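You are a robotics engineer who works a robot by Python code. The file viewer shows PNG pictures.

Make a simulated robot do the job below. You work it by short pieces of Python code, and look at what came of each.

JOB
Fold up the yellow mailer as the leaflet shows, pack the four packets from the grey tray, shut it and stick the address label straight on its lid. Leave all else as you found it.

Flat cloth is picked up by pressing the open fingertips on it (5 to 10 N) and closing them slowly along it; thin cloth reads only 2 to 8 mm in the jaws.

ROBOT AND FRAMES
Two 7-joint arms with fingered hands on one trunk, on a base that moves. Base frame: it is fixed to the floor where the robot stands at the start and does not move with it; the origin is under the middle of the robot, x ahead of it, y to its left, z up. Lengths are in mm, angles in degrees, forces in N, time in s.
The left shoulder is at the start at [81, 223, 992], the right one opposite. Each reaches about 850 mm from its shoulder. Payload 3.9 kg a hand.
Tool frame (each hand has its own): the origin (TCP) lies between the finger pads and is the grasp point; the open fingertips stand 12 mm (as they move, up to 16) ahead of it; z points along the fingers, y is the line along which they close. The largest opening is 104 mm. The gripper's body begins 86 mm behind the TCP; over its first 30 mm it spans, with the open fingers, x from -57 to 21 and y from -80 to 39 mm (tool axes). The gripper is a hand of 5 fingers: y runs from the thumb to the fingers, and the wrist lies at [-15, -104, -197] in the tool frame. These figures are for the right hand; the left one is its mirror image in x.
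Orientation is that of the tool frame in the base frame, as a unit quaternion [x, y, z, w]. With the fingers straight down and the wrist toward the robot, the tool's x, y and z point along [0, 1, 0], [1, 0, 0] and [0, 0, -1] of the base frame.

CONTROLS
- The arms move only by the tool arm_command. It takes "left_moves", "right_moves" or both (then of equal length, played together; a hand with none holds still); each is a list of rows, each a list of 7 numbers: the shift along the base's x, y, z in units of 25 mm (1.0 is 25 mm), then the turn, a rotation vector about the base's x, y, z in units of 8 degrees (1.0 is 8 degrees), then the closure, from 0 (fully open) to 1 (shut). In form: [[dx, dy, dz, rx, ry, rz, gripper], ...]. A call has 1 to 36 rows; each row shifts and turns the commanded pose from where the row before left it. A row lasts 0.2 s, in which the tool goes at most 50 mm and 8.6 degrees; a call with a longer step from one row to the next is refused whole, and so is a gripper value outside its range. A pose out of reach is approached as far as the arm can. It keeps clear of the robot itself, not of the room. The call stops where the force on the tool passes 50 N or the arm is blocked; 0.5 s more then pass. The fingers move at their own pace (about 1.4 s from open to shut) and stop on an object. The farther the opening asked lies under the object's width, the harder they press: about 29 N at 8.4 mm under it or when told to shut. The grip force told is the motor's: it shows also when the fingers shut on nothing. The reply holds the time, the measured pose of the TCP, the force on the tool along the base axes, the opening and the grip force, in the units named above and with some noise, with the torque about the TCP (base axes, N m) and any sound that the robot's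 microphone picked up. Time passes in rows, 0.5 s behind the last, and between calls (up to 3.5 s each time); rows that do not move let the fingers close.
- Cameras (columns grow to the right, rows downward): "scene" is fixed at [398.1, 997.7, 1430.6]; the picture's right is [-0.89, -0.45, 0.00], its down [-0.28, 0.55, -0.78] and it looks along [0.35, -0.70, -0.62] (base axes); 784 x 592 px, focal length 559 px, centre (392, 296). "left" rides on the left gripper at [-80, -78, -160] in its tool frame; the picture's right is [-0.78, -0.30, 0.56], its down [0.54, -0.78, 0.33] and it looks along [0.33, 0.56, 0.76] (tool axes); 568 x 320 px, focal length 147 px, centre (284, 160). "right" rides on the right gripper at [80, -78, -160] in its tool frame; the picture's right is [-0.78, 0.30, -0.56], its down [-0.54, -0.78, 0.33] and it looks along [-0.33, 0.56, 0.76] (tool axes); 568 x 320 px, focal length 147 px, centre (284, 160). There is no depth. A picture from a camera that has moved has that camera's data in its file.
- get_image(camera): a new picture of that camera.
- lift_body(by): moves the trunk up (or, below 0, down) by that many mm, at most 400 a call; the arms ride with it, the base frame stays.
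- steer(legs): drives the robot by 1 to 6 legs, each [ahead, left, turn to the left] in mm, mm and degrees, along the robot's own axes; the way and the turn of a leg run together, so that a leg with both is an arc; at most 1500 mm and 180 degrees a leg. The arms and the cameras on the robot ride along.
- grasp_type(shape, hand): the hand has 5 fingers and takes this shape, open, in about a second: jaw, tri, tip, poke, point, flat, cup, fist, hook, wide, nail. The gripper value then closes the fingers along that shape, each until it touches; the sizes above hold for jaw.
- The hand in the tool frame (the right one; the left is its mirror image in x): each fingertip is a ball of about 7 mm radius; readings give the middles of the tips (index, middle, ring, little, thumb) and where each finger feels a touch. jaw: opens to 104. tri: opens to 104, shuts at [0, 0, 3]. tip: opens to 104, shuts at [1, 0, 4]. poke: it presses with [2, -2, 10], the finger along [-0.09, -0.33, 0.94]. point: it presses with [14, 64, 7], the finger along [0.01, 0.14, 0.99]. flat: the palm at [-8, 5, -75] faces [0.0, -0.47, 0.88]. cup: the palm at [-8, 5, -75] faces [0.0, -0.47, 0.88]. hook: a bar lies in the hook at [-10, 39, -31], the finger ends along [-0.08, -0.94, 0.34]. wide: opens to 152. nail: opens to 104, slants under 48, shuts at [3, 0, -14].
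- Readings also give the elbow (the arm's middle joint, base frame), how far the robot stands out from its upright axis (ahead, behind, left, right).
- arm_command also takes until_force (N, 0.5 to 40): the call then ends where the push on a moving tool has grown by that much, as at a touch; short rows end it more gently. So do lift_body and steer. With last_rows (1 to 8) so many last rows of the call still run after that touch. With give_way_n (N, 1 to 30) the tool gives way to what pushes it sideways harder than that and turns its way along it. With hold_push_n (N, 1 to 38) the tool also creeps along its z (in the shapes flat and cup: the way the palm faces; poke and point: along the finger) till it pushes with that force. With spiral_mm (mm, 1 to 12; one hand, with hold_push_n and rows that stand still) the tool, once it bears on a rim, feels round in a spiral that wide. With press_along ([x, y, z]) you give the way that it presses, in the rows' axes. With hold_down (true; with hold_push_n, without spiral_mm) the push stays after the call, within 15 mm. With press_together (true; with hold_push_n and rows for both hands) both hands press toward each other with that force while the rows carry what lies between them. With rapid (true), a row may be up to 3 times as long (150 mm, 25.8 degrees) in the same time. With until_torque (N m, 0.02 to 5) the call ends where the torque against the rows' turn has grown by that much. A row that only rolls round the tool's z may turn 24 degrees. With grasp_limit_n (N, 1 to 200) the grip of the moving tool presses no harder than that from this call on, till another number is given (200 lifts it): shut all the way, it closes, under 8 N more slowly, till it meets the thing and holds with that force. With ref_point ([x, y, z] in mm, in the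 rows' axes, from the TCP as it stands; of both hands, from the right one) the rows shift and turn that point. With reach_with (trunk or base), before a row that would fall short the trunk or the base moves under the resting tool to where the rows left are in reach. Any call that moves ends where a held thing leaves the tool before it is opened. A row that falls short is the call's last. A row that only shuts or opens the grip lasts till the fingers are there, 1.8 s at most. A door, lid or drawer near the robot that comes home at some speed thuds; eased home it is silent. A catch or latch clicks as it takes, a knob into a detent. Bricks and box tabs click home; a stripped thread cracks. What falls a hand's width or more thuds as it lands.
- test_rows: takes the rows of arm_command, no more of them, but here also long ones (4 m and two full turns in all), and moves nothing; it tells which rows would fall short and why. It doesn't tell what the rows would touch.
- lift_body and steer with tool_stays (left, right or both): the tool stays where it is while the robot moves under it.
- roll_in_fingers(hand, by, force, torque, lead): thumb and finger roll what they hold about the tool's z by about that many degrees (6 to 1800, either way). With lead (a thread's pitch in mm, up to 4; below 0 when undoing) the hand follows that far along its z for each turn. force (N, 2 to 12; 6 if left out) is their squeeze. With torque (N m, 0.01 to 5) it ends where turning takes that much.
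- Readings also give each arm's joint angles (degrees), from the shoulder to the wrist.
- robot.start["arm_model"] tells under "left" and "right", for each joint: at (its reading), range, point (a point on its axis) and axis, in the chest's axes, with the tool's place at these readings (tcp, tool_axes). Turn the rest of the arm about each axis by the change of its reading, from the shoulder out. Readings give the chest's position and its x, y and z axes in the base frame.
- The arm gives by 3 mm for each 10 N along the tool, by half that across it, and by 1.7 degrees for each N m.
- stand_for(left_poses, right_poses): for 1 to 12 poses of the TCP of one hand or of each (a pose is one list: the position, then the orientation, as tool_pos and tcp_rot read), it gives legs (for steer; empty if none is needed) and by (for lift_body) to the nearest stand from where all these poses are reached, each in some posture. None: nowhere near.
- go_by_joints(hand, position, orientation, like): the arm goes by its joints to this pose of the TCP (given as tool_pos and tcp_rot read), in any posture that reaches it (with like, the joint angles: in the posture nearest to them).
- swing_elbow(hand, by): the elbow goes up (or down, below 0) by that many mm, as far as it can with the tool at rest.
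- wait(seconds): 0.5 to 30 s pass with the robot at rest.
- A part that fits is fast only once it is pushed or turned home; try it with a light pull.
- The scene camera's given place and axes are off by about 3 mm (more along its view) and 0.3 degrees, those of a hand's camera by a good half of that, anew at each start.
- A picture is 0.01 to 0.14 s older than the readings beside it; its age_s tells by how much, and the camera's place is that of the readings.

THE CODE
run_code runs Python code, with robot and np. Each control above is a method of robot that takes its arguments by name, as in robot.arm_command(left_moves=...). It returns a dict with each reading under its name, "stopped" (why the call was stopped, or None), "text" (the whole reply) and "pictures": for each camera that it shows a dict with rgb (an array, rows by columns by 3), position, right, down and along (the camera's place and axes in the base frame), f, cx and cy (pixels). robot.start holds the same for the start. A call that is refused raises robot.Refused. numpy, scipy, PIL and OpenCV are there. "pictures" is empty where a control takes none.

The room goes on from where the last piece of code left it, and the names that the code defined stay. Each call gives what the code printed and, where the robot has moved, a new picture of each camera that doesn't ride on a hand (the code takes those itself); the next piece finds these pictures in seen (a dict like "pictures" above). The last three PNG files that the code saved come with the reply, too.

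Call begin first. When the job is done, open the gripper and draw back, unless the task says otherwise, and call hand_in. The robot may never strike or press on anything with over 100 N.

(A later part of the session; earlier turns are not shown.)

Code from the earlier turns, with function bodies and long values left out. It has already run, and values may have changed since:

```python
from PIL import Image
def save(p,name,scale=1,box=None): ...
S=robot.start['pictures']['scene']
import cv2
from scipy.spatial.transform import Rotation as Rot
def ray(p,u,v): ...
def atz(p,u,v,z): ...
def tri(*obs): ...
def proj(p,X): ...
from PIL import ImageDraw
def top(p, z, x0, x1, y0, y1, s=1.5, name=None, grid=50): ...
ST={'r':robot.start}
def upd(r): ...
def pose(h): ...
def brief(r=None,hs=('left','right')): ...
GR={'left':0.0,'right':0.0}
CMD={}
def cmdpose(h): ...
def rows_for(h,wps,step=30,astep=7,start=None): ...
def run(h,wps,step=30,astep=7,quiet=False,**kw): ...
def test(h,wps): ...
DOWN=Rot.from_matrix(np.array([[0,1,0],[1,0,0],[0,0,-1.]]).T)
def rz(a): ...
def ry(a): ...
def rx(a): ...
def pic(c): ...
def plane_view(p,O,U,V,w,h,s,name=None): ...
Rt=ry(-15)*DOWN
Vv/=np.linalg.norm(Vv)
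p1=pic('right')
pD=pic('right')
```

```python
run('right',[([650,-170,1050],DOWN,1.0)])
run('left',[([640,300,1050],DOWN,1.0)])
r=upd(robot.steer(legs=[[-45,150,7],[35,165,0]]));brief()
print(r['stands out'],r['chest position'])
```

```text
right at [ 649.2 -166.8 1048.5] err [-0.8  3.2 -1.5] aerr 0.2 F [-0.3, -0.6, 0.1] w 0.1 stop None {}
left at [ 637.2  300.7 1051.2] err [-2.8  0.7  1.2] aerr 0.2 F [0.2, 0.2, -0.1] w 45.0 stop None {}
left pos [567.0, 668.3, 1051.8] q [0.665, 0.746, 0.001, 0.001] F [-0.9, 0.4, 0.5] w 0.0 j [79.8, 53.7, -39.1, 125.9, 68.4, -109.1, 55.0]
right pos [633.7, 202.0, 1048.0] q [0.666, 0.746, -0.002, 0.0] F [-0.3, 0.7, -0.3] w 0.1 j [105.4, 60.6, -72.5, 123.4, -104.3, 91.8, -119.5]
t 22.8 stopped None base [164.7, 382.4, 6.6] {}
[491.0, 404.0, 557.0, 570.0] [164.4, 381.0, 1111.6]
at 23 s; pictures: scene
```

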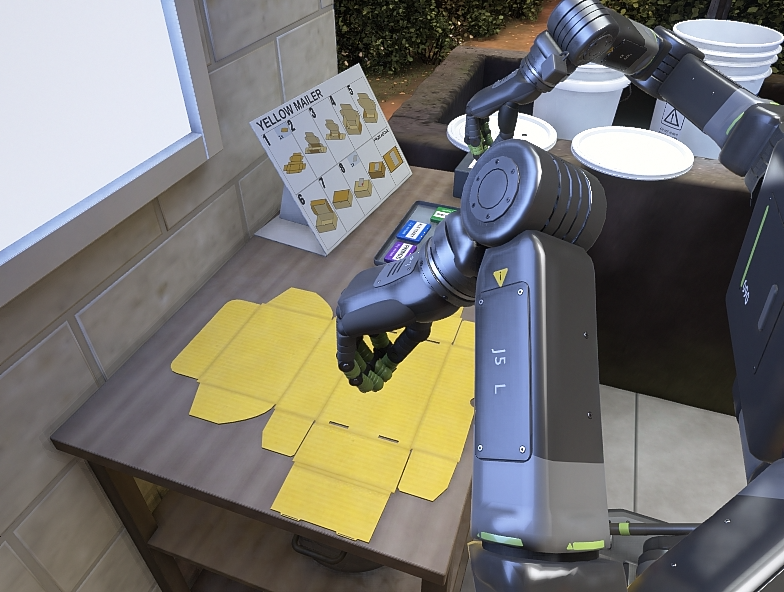

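```python
r=upd(robot.swing_elbow(hand='left',by=250));brief(hs=['left']);print(r['left_elbow'],r['right_elbow'])
r=upd(robot.grasp_type(shape='nail',hand='right'));GR['right']=0;print(r['right_fingertips'],r['right_gripper_width'])
D7=rz(7)*DOWN
run('right',[([620,300,860],D7,0.6)]);print(ST['r']['right_fingertips'])
p1=pic('right');save(p1,'a.png',2)
save(p1,'b.png',6,(220,110,400,270))
top(p1,765,480,900,130,750,2,'c.png')
```

```text
left pos [567.1, 667.6, 1054.1] q [0.665, 0.746, 0.001, 0.0] F [0.3, 0.0, 0.7] w 0.0 j [167.3, 50.6, -146.0, 125.8, 92.4, -55.6, 63.7]
t 25.7 stopped None base [164.7, 382.4, 6.6] {}
[234.3, 861.5, 1307.1] [430.7, -86.5, 1144.3]
[[0.7, 56.4, 3.6], [-8.4, -3.4, -46.9], [-23.6, -9.0, -52.2], [-36.3, -9.0, -58.6], [0.2, -55.8, 3.5]] 94.6
right at [620.9 300.2 859.8] err [ 0.9  0.2 -0.2] aerr 0.1 F [-0.1, 0.1, -0.8] w 42.4 stop None {}
[[1.3, 28.0, -13.8], [-8.4, -3.4, -46.9], [-25.9, -7.0, -55.3], [-35.9, -7.2, -61.2], [1.1, -29.0, -15.4]]
at 29 s; pictures: scene, a.png, b.png, c.png
```

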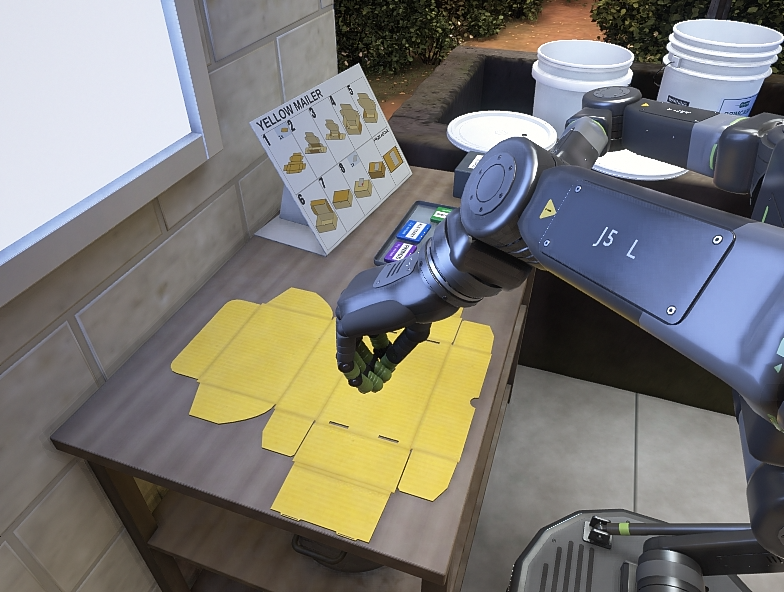

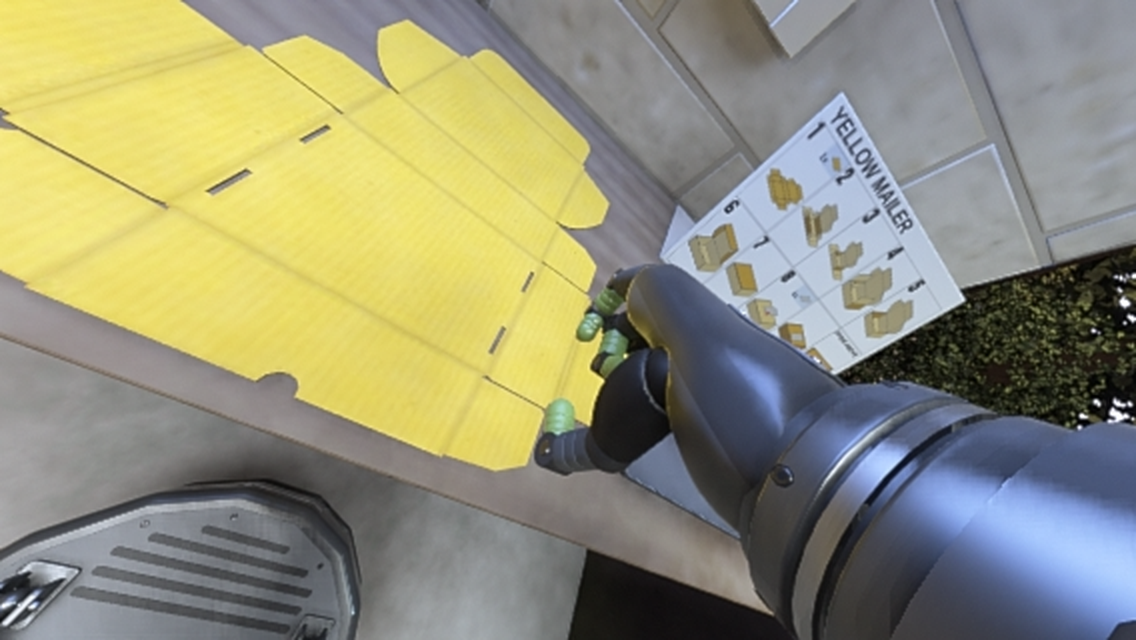

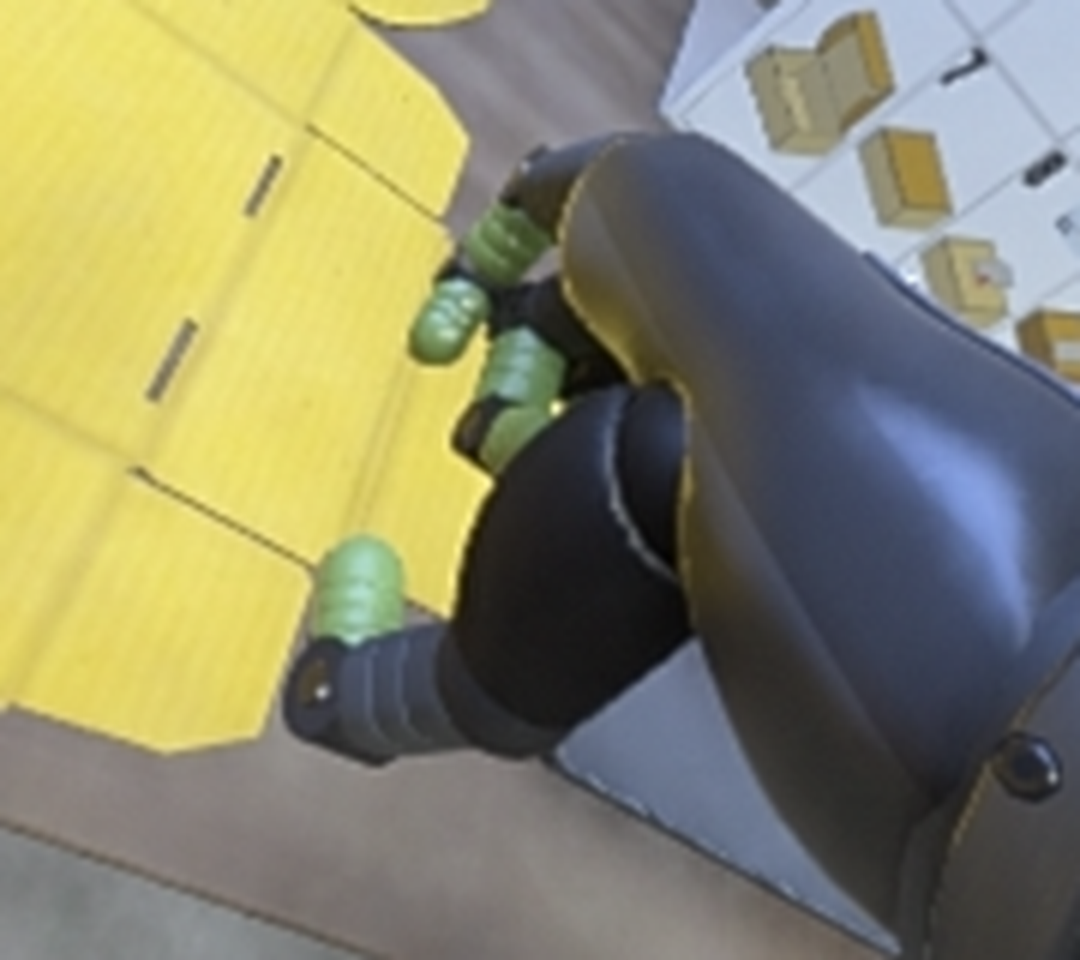

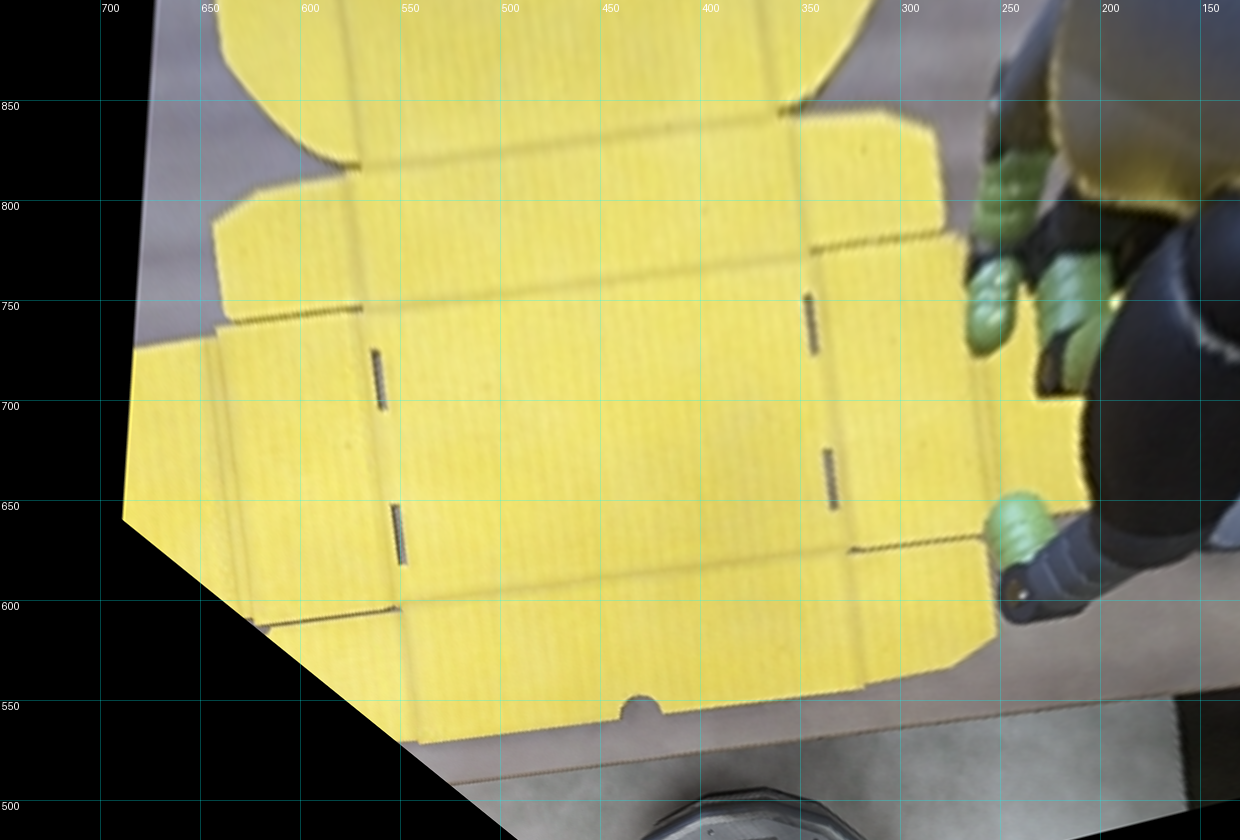

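```python
AM=robot.start['arm_model']
def fk(h,q,full=False):
    m=AM[h];R=np.eye(3);t=np.zeros(3);pts=[];axs=[]
    for i in range(7):
        a=np.array(m['axis'][i]);p=np.array(m['point'][i])
        pts.append(R@p+t);axs.append(R@a)
        Ri=Rot.from_rotvec(a*np.radians(q[i]-m['at'][i])).as_matrix()
        t=t+R@(p-Ri@p);R=R@Ri
    P=R@np.array(m['tcp'])+t;Rt=R@np.array(m['tool_axes']).T
    return (P,Rt,np.array(pts),np.array(axs)) if full else (P,Rt)
def chest():
    r=ST['r'];return np.array(r['chest position']),np.array(r['chest axes']).T
for h in('left','right'):
    P,Rt_=fk(h,ST['r'][h+'_joint angles']);c,C=chest();print(c+C@P,pose(h)[0])
def tips(h):
    p,R=pose(h);return p+R.apply(np.array(ST['r'][h+'_fingertips']))
r=upd(robot.grasp_type(shape='poke',hand='right'));GR['right']=0;print(r['right_fingertips'])
run('right',[([690,420,800],D7)])
p2=pic('right');save(p2,'a.png',2)
r=run('right',[([690,420,760],D7)],step=2,until_force=2.0)
print(r['text'],tips('right'))
```

```text
[ 565.6  668.4 1051.8] [ 568.1  668.5 1052.2]
[620.1 299.8 860.1] [620.9 300.2 859.8]
[[1.4, 3.2, 3.8], [-8.5, -3.8, -41.5], [-25.7, -6.8, -49.9], [-36.4, -7.6, -56.9], [10.6, 0.6, -38.0]]
right at [688.5 422.  802.6] err [-1.5  2.   2.6] aerr 0.2 F [0.2, 0.2, 0.0] w 0.0 stop None {}
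right at [690.8 421.2 772.4] err [ 0.8  1.2 12.4] aerr 0.3 F [0.4, -0.3, 0.3] w 0.0 stop stopped in row 16 (right hand): the force on the tool changed by as much as was asked; the commanded pose now lies on the row's line, as far along as the tool got {}
time: 36.0
left_tool_pos: [567.9, 668.5, 1051.4]
left_tcp_rot: [0.665, 0.746, 0.001, 0.001]
left_contact_force: [0.1, -0.6, -0.5]
left_torque: [-0.01, -0.02, 0.01]
left_gripper_width: 0.0
left_gripper_force: 29.2
left_shape: jaw
left_fingertips: [[-5.6, 2.6, 3.8], [10.3, 1.7, 3.0], [26.8, 2.9, 0.2], [43.1, 6.0, -13.2], [1.1, 2.1, -0.5]]
left_joint angles: [167.2, 50.7, -145.9, 125.9, 92.3, -55.8, 63.8]
left_elbow: [234.3, 861.5, 1307.1]
right_tool_pos: [690.8, 421.2, 772.4]
right_tcp_rot: [0.662, 0.749, 0.0, -0.003]
right_contact_force: [0.4, -0.3, 0.3]
right_torque: [0.0, -0.01, -0.01]
right_gripper_width: 0.0
right_gripper_force: 0.0
right_shape: poke
right_fingertips: [[1.4, -0.8, 1.9], [-9.4, -3.9, -46.0], [-25.3, -7.2, -54.6], [-37.0, -7.9, -62.0], [5.9, -2.8, -40.9]]
right_joint angles: [78.1, 21.9, -92.4, 97.3, -144.2, 76.2, -96.8]
right_elbow: [534.3, 93.1, 1012.0]
right joints allow a turn about the tool's z of: [130.0, -50.0]
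trunk travel left (down, up): [-227.0, 164.0]
robot x, y, heading: [164.7, 382.4, 6.6]
stands out: [570.0, 404.0, 550.0, 386.0]
chest position: [165.2, 383.4, 1111.5]
chest axes: [[0.9886, 0.1131, -0.0993], [-0.1137, 0.9935, -0.001], [0.0985, 0.0123, 0.9951]]
stopped in row 16 (right hand): the force on the tool changed by as much as was asked; the commanded pose now lies on the row's line, as far along as the tool got [[689.8 422.5 770.5]
 [688.3 411.2 818.4]
 [687.  395.  826.9]
 [687.8 383.3 834.3]
 [687.5 426.5 813.3]]
at 36 s; pictures: scene, a.png
```

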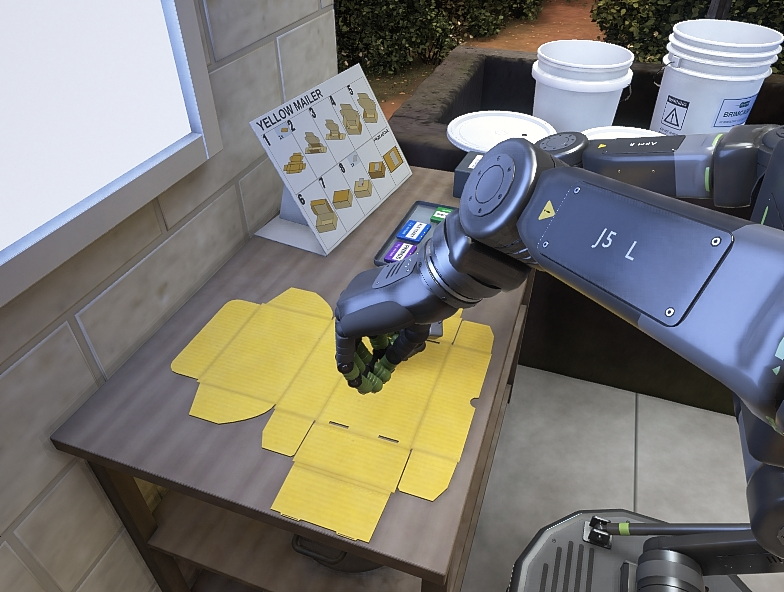

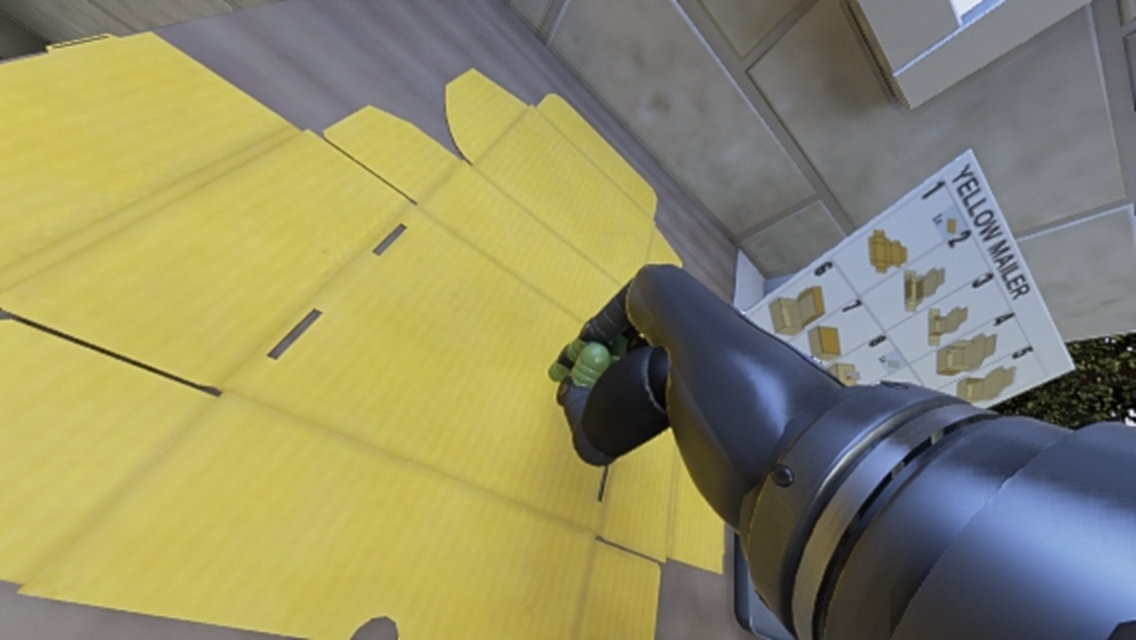

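```python
def rel(h,d,rv=(0,0,0),n=1,g=None,still=0,**kw):
    g=GR[h] if g is None else g
    rows=[[float(x) for x in [*(np.array(d)/n/25),*(np.array(rv)/n/8),g]]]*n+[[0,0,0,0,0,0,g]]*still
    GR[h]=g
    return upd(robot.arm_command(**{h+'_moves':rows},**kw))
def Fm(r,h):
    return r[h+'_contact_force']
for i in range(4):
    r=rel('right',[0,0,-0.7],still=2);print(tips('right')[0],r['right_contact_force'],[ (k,v) for k,v in r.items() if 'mean' in k or 'touch' in k or 'feel' in k])
print(r['text'])
run('right',[([690,420,800],D7),([590,170,800],D7),([590,170,776],D7)])
r=run('right',[([590,170,760],D7)],step=1,until_force=2.0)
for i in range(4):
    r=rel('right',[0,0,-0.7],still=2);print(tips('right')[0],r['right_contact_force'])
run('right',[([590,170,830],D7)])
```

```text
[689.3 422.7 769.3] [-0.2, -0.3, 0.0] [('left_mean force', [0.18, 0.01, 0.17]), ('right_mean force', [-0.37, 0.31, 0.72])]
[690.5 423.6 770.2] [-0.1, 1.4, 2.2] [('left_mean force', [-0.04, -0.06, -0.29]), ('right_mean force', [-0.6, 0.06, 1.35]), ('right_touch', [[5.6, 2.3, 10.3], None, None, None, None])]
[690.8 423.  768.9] [-0.2, 0.6, 3.6] [('left_mean force', [-0.28, 0.01, -0.01]), ('right_mean force', [-0.07, 0.79, 3.32]), ('right_touch', [[5.3, 3.2, 11.8], None, None, None, None])]
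[690.8 423.  769. ] [-1.4, 1.4, 2.8] [('left_mean force', [0.15, 0.12, 0.24]), ('right_mean force', [-0.85, 0.71, 4.16]), ('right_touch', [[5.3, 3.7, 11.7], None, None, None, None])]
time: 39.4
left_tool_pos: [566.9, 668.9, 1051.6]
left_tcp_rot: [0.665, 0.746, 0.001, 0.001]
left_contact_force: [-0.4, -0.9, 0.8]
left_mean force: [0.15, 0.12, 0.24]
left_torque: [-0.02, 0.01, -0.02]
left_gripper_width: 0.0
left_gripper_force: 28.8
left_shape: jaw
left_fingertips: [[-5.6, 2.6, 3.8], [10.3, 1.7, 3.0], [26.8, 2.9, 0.2], [43.1, 6.0, -13.2], [1.1, 2.1, -0.5]]
left_joint angles: [167.2, 50.7, -145.9, 125.9, 92.3, -55.7, 63.8]
left_elbow: [234.3, 861.5, 1307.1]
right_tool_pos: [690.4, 420.8, 772.7]
right_tcp_rot: [0.662, 0.75, 0.002, -0.003]
right_contact_force: [-1.4, 1.4, 2.8]
right_mean force: [-0.85, 0.71, 4.16]
right_torque: [-0.02, -0.01, 0.01]
right_gripper_width: 0.0
right_gripper_force: 0.1
right_shape: poke
right_fingertips: [[2.1, 0.7, 3.7], [-9.4, -3.9, -46.0], [-25.3, -7.2, -54.6], [-37.0, -7.9, -62.0], [5.9, -2.8, -40.9]]
right_touch: [[5.3, 3.7, 11.7], -, -, -, -]
right_joint angles: [78.0, 22.0, -92.4, 97.4, -144.3, 76.0, -96.8]
right_elbow: [533.4, 94.9, 1012.9]
right joints allow a turn about the tool's z of: [130.0, -50.0]
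trunk travel left (down, up): [-227.0, 164.0]
robot x, y, heading: [164.7, 382.4, 6.6]
stands out: [569.0, 404.0, 550.0, 386.0]
chest position: [164.5, 383.4, 1111.6]
chest axes: [[0.9887, 0.1131, -0.0985], [-0.1137, 0.9935, -0.0011], [0.0978, 0.0123, 0.9951]]
right at [590.6 168.  775.5] err [ 0.6 -2.  -0.5] aerr 0.2 F [0.7, 0.5, -0.8] w 0.0 stop None {}
right at [591.8 167.  770. ] err [ 1.8 -3.  10. ] aerr 0.1 F [0.2, -0.1, -0.9] w 0.0 stop stopped in row 7 (right hand): the force on the tool changed by as much as was asked; the commanded pose now lies on the row's line, as far along as the tool got {}
[590.9 171.8 768.2] [-0.2, 1.1, 2.1]
[590.7 170.6 767.8] [-0.7, -0.7, 3.4]
[591.2 170.7 767.8] [0.6, 0.5, 5.2]
[593.3 170.  768.4] [-0.5, -0.3, 6.9]
right at [589.  172.6 826.3] err [-1.   2.6 -3.7] aerr 0.3 F [-0.2, -0.4, 0.1] w 0.0 stop None {}
at 50 s; pictures: scene
```

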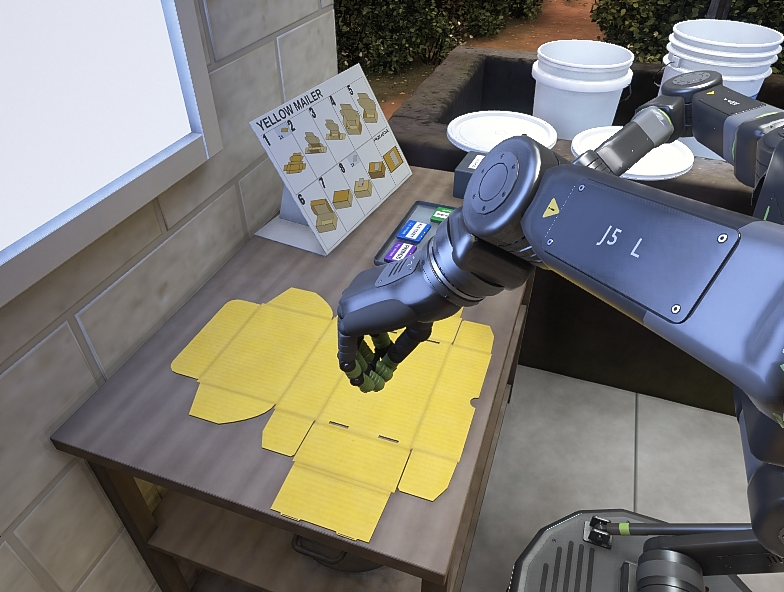

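```python
ZT=760.5;ZC=762.0
MF={'o':np.array([684.,446.,ZC]),'a':7.1}
def M(u,v,w=0): return MF['o']+rz(MF['a']).apply([u,v,w])
def Mv(u,v,w=0): return rz(MF['a']).apply([u,v,w])
def iM(X): return rz(-MF['a']).apply(np.asarray(X,float)-MF['o'])
def topM(p,w=0,u0=-200,u1=400,v0=-320,v1=320,s=2,name=None,grid=50):
    im=plane_view(p,M(u1,v1,w),Mv(0,-1),Mv(-1,0),v1-v0,u1-u0,s)
    d=ImageDraw.Draw(im,'RGBA');W,H=im.size
    if grid:
        for x in range(int(np.ceil(u0/grid))*grid,int(u1),grid):
            d.line([(0,(u1-x)*s),(W,(u1-x)*s)],fill=(0,160,255,90));d.text((2,(u1-x)*s),str(x),fill=(255,0,0))
        for y in range(int(np.ceil(v0/grid))*grid,int(v1),grid):
            d.line([((v1-y)*s,0),((v1-y)*s,H)],fill=(0,160,255,90));d.text(((v1-y)*s+2,2),str(y),fill=(255,0,0))
    if name: im.save(name)
    return im
topM(S,name='a.png');topM(p1,name='b.png');topM(p2,name='c.png')
```

```text
at 50 s; pictures: a.png, b.png, c.png
```

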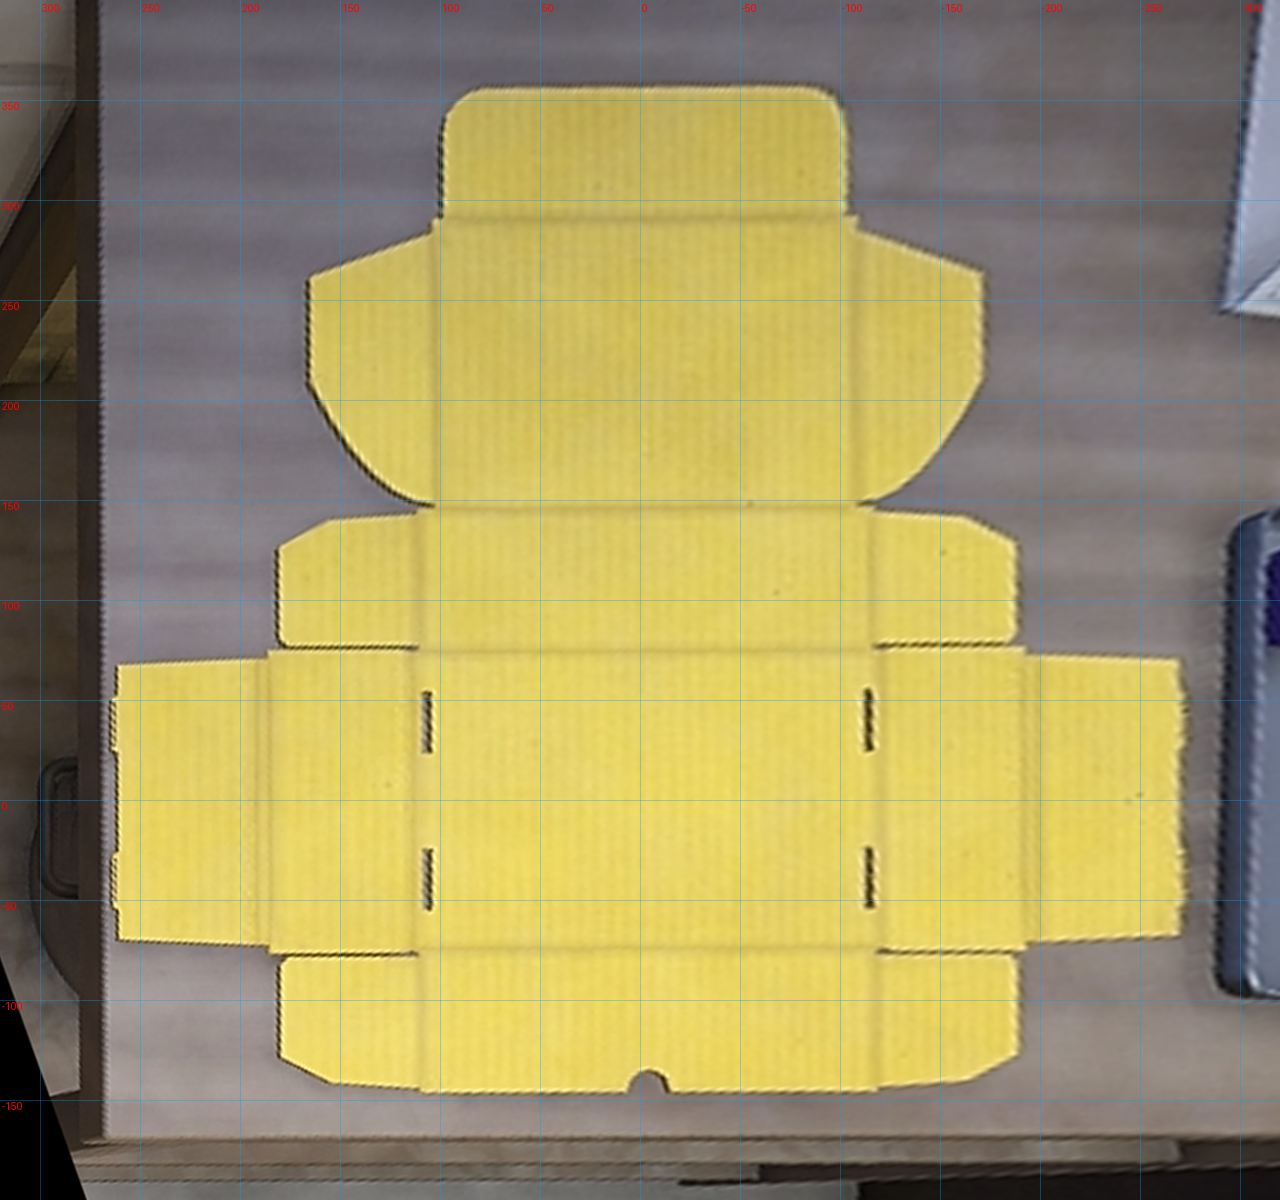

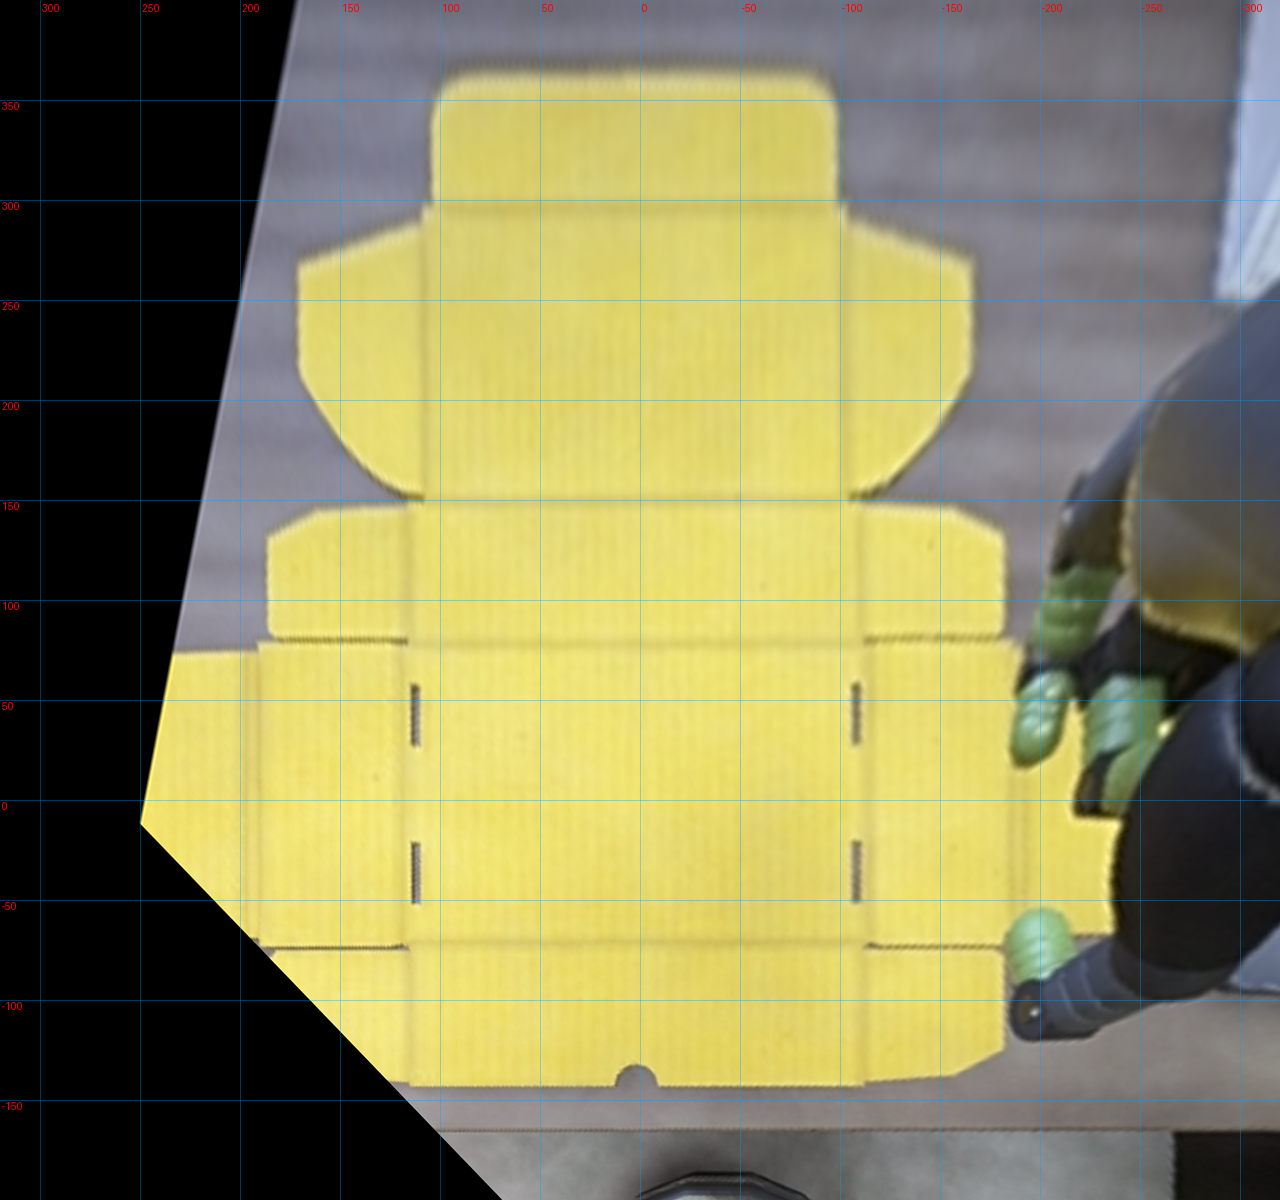

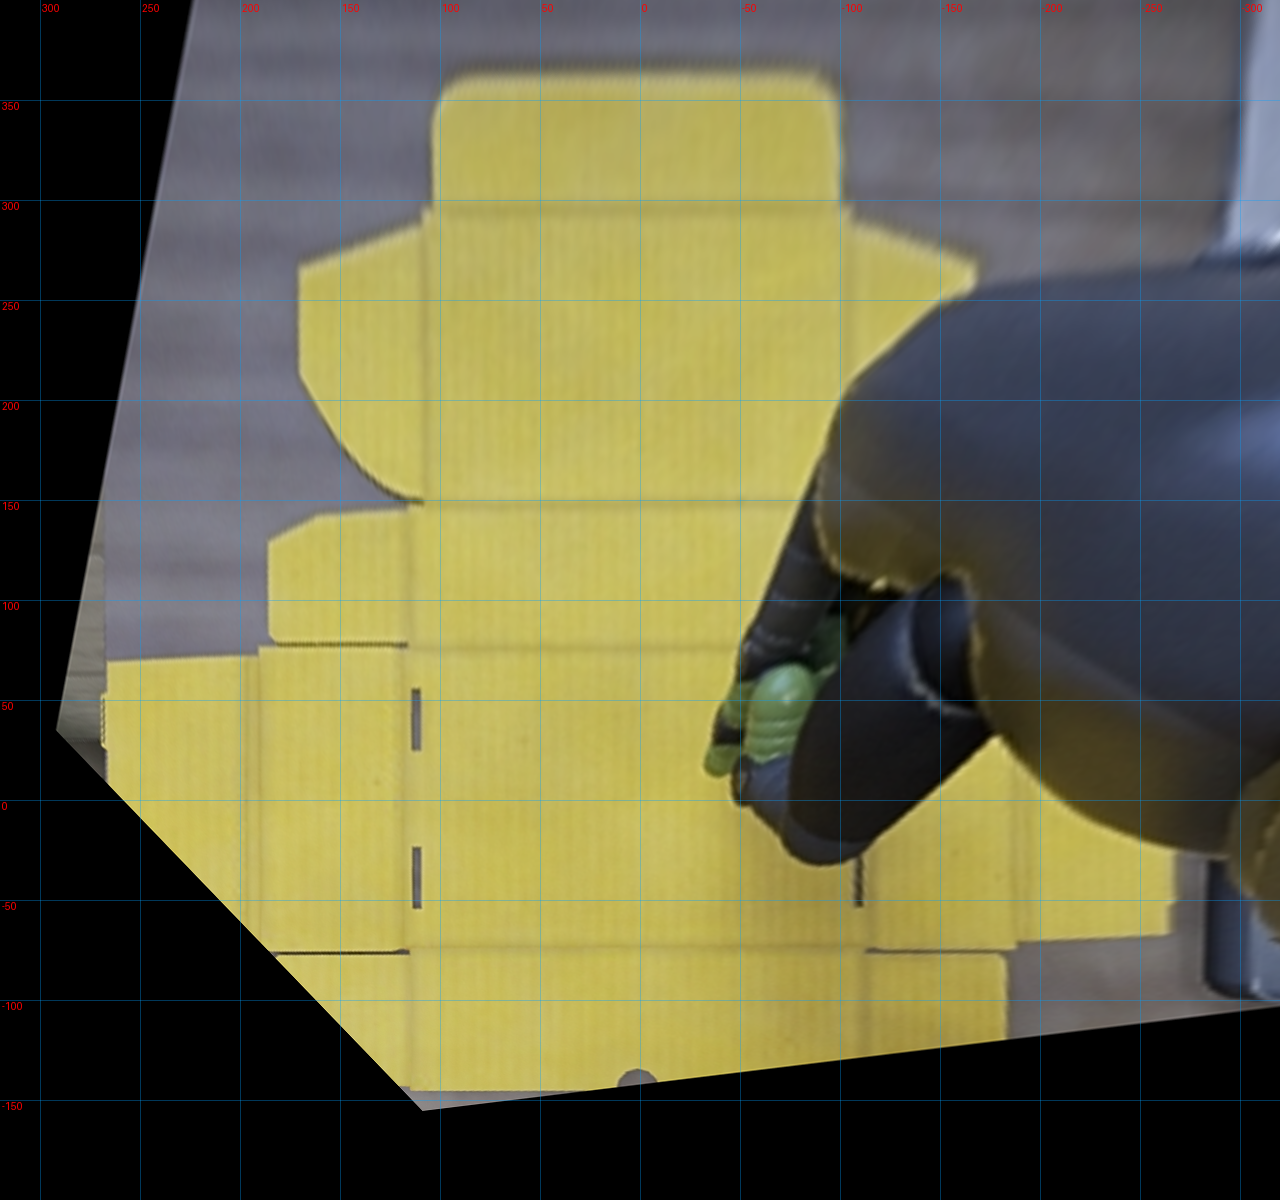

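```python
MF['o']=M(1,1);MF0=dict(MF)
# panels in flat coordinates (u,v); hinge: point, axis (positive = valley fold)
PAN={}
def addp(n,par,pt,ax,poly): PAN[n]=(par,np.array([*pt,0.]) if pt else None,np.array([*ax,0.]) if ax else None,np.array([[a,b,0.] for a,b in poly]))
addp('base',None,None,None,[(-74,-117.5),(74,-117.5),(74,117.5),(-74,117.5)])
addp('F','base',(-74,0),(0,1),[(-74,-114),(-145.5,-114),(-145.5,114),(-74,114)])
addp('B','base',(74,0),(0,-1),[(74,-114),(146,-114),(146,114),(74,114)])
addp('lid','B',(146,0),(0,-1),[(146,-105.5),(291,-105.5),(291,105.5),(146,105.5)])
addp('T','lid',(291,0),(0,-1),[(291,-101),(340,-101),(352,-96),(357,-84),(357,84),(352,96),(340,101),(291,101)])
for s,c in((1,'L'),(-1,'R')):
    addp('eF'+c,'F',(0,114*s),(s,0),[(-78,114*s),(-78,185*s),(-127,185*s),(-140,160*s),(-143,114*s)])
    addp('eB'+c,'B',(0,114*s),(s,0),[(78,114*s),(78,185*s),(127,185*s),(140,160*s),(143,114*s)])
    addp('S'+c,'base',(0,117.5*s),(s,0),[(-75,117.5*s),(-75,189.5*s),(75,189.5*s),(75,117.5*s)])
    addp('P'+c,'S'+c,(0,189.5*s),(s,0),[(-72,189.5*s),(-72,196*s),(72,196*s),(72,189.5*s)])
    addp('I'+c,'P'+c,(0,196*s),(s,0),[(-72,196*s),(-69,265.5*s),(-53,265.5*s),(-52,269*s),(-27,269*s),(-26,265.5*s),(26,265.5*s),(27,269*s),(52,269*s),(53,265.5*s),(69,265.5*s),(72,196*s)])
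    addp('D'+c,'lid',(0,105.5*s),(s,0),[(148,105.5*s),(152,122*s),(166,141*s),(186,156*s),(210,169*s),(262,169*s),(284,105.5*s)])
ANG={k:0. for k in PAN}
def panelT(n,A=None):
    A=A or ANG
    par,pt,ax,poly=PAN[n]
    if par is None: return np.eye(3),np.zeros(3)
    R,t=panelT(par,A);Ri=Rot.from_rotvec(ax*np.radians(A[n])).as_matrix()
    return R@Ri,t+R@(pt-Ri@pt)
def PP(n,u,v,w=0,A=None):
    R,t=panelT(n,A);return M(*(R@np.array([u,v,w],float)+t))
def polyW(n,A=None):
    R,t=panelT(n,A);return MF['o']+rz(MF['a']).apply(PAN[n][3]@R.T+t)
def overlay(p,name,scale=2,box=None,A=None,pts=(),only=None):
    im=Image.fromarray(p['rgb']);box=box or (0,0,im.width,im.height);im=im.crop(box)
    im=im.resize((int(im.width*scale),int(im.height*scale)),Image.BICUBIC);d=ImageDraw.Draw(im,'RGBA')
    for n in (only if only is not None else PAN):
        W=polyW(n,A)
        if ((W-p['position'])@p['along']).min()<10: continue
        uv=(proj(p,W)-box[:2])*scale
        d.line([tuple(x) for x in uv]+[tuple(uv[0])],fill=(255,0,0,170))
    for X in pts:
        a,b=(proj(p,X)-box[:2])*scale;d.ellipse([a-3,b-3,a+3,b+3],outline=(0,0,255,255))
    im.save(name)
def HD(yaw=0,pitch=0,roll=0):
    # yaw about z (from the mailer's u), pitch>0: fingers swing ahead (wrist sinks), roll>0: fingers swing to the hand's left
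    return rz(MF['a']+yaw)*ry(-pitch)*rx(roll)*DOWN
overlay(S,'a.png',3,(150,260,520,560))
r=upd(robot.grasp_type(shape='poke',hand='left'));GR['left']=0
print(test('left',[(M(20,50,100),HD(-70)),(M(20,50,10),HD(-70))]))
run('left',[(M(20,50,100),HD(-70)),(M(20,50,30),HD(-70))]);brief();print(ST['r']['left_elbow'])
```

```text
every row is in reach
left fingertips at the last pose, as now bent (base frame): [[699.0, 497.0, 767.0], [706.0, 507.0, 813.0], [718.0, 518.0, 824.0], [729.0, 525.0, 828.0], [689.0, 496.0, 809.0]]
left at [699.4 500.  791.9] err [ 0.9  0.8 -0.1] aerr 0.2 F [0.3, -0.2, -0.2] w 0.0 stop None {}
left pos [699.4, 500.0, 791.9] q [0.972, 0.235, 0.0, -0.002] F [0.3, -0.2, -0.2] w 0.0 j [94.7, 30.2, -110.6, 82.5, 110.3, -34.7, -29.3]
right pos [591.1, 171.1, 824.7] q [0.662, 0.75, -0.003, -0.002] F [-0.6, 0.5, 0.0] w 0.0 j [78.2, 73.4, -90.9, 136.0, -141.5, 67.7, -106.9]
t 54.5 stopped None base [164.7, 382.4, 6.6] {}
[453.4, 785.8, 1099.1]
at 54 s; pictures: scene, a.png
```

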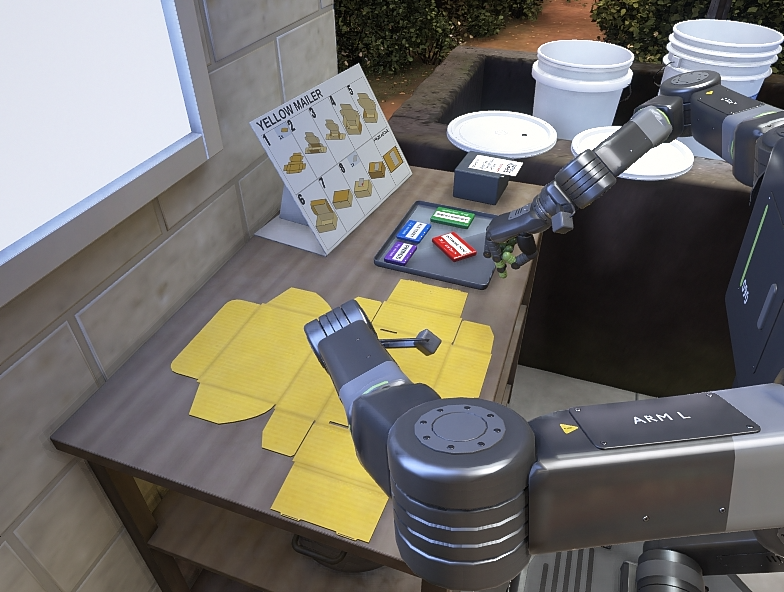

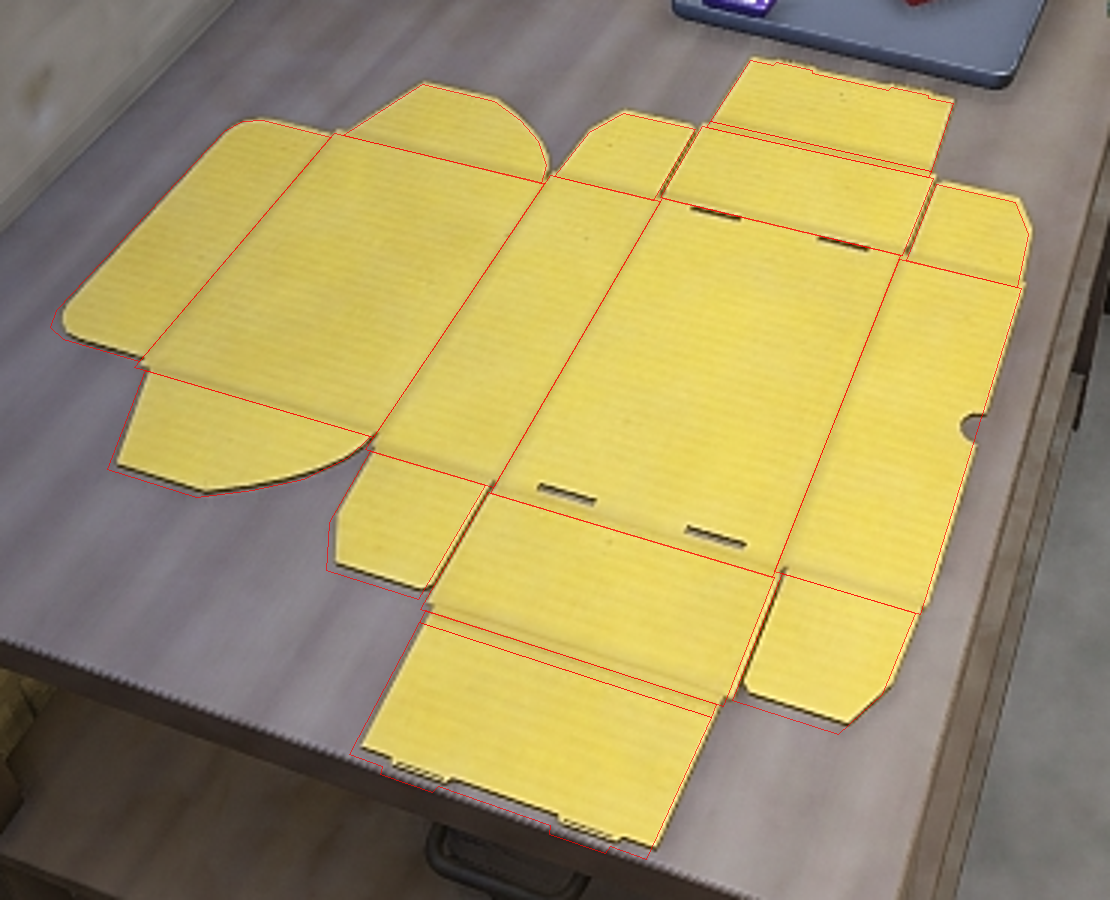

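```python
SC_OFF=Mv(0.5,4.3)
def scene():
    p=dict(pic('scene'));p['position']=np.array(p['position'])+SC_OFF;return p
pl=pic('left');topM(pl,name='a.png')
def hold(h,F=8):
    run(h,[(pose(h)[0]+[0,0,-40],None)],step=3,until_force=2.0,quiet=True)
    r=upd(robot.arm_command(**{h+'_moves':[[0,0,0,0,0,0,GR[h]]]*4},hold_push_n=F,hold_down=True))
    print('hold',iM(tips(h)[0]),r[h+'_contact_force'],r['stopped'])
hold('left',8)
r=upd(robot.grasp_type(shape='nail',hand='right'));GR['right']=0
run('right',[(M(-130,-60,50),HD(0,10),0.62)])
r=rel('right',[0,0,0],still=3);print(r['right_fingertips'],r['right_gripper_width'],iM(tips('right')))
pr=pic('right');overlay(pr,'b.png');pl=pic('left');overlay(pl,'c.png')
```

```text
hold [15.6 55.6 10. ] [1.1, -0.6, 3.8] None
right at [563.7 373.3 812.1] err [0.4 1.8 0.1] aerr 0.2 F [-0.3, -0.2, 0.1] w 41.2 stop None {'left_touch': [[-7.1, -8.2, 7.4], None, None, None, None]}
[[2.1, 27.4, -14.1], [-8.9, -3.6, -48.6], [-25.3, -7.2, -54.6], [-36.5, -8.1, -61.9], [2.2, -27.8, -15.0]] 41.2 [[-104.9  -56.1   68.8]
 [-141.5  -67.    97.5]
 [-146.1  -83.3  102.8]
 [-148.2  -94.5  109.9]
 [-159.4  -56.    60.1]]
at 63 s; pictures: scene, a.png, b.png, c.png
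```

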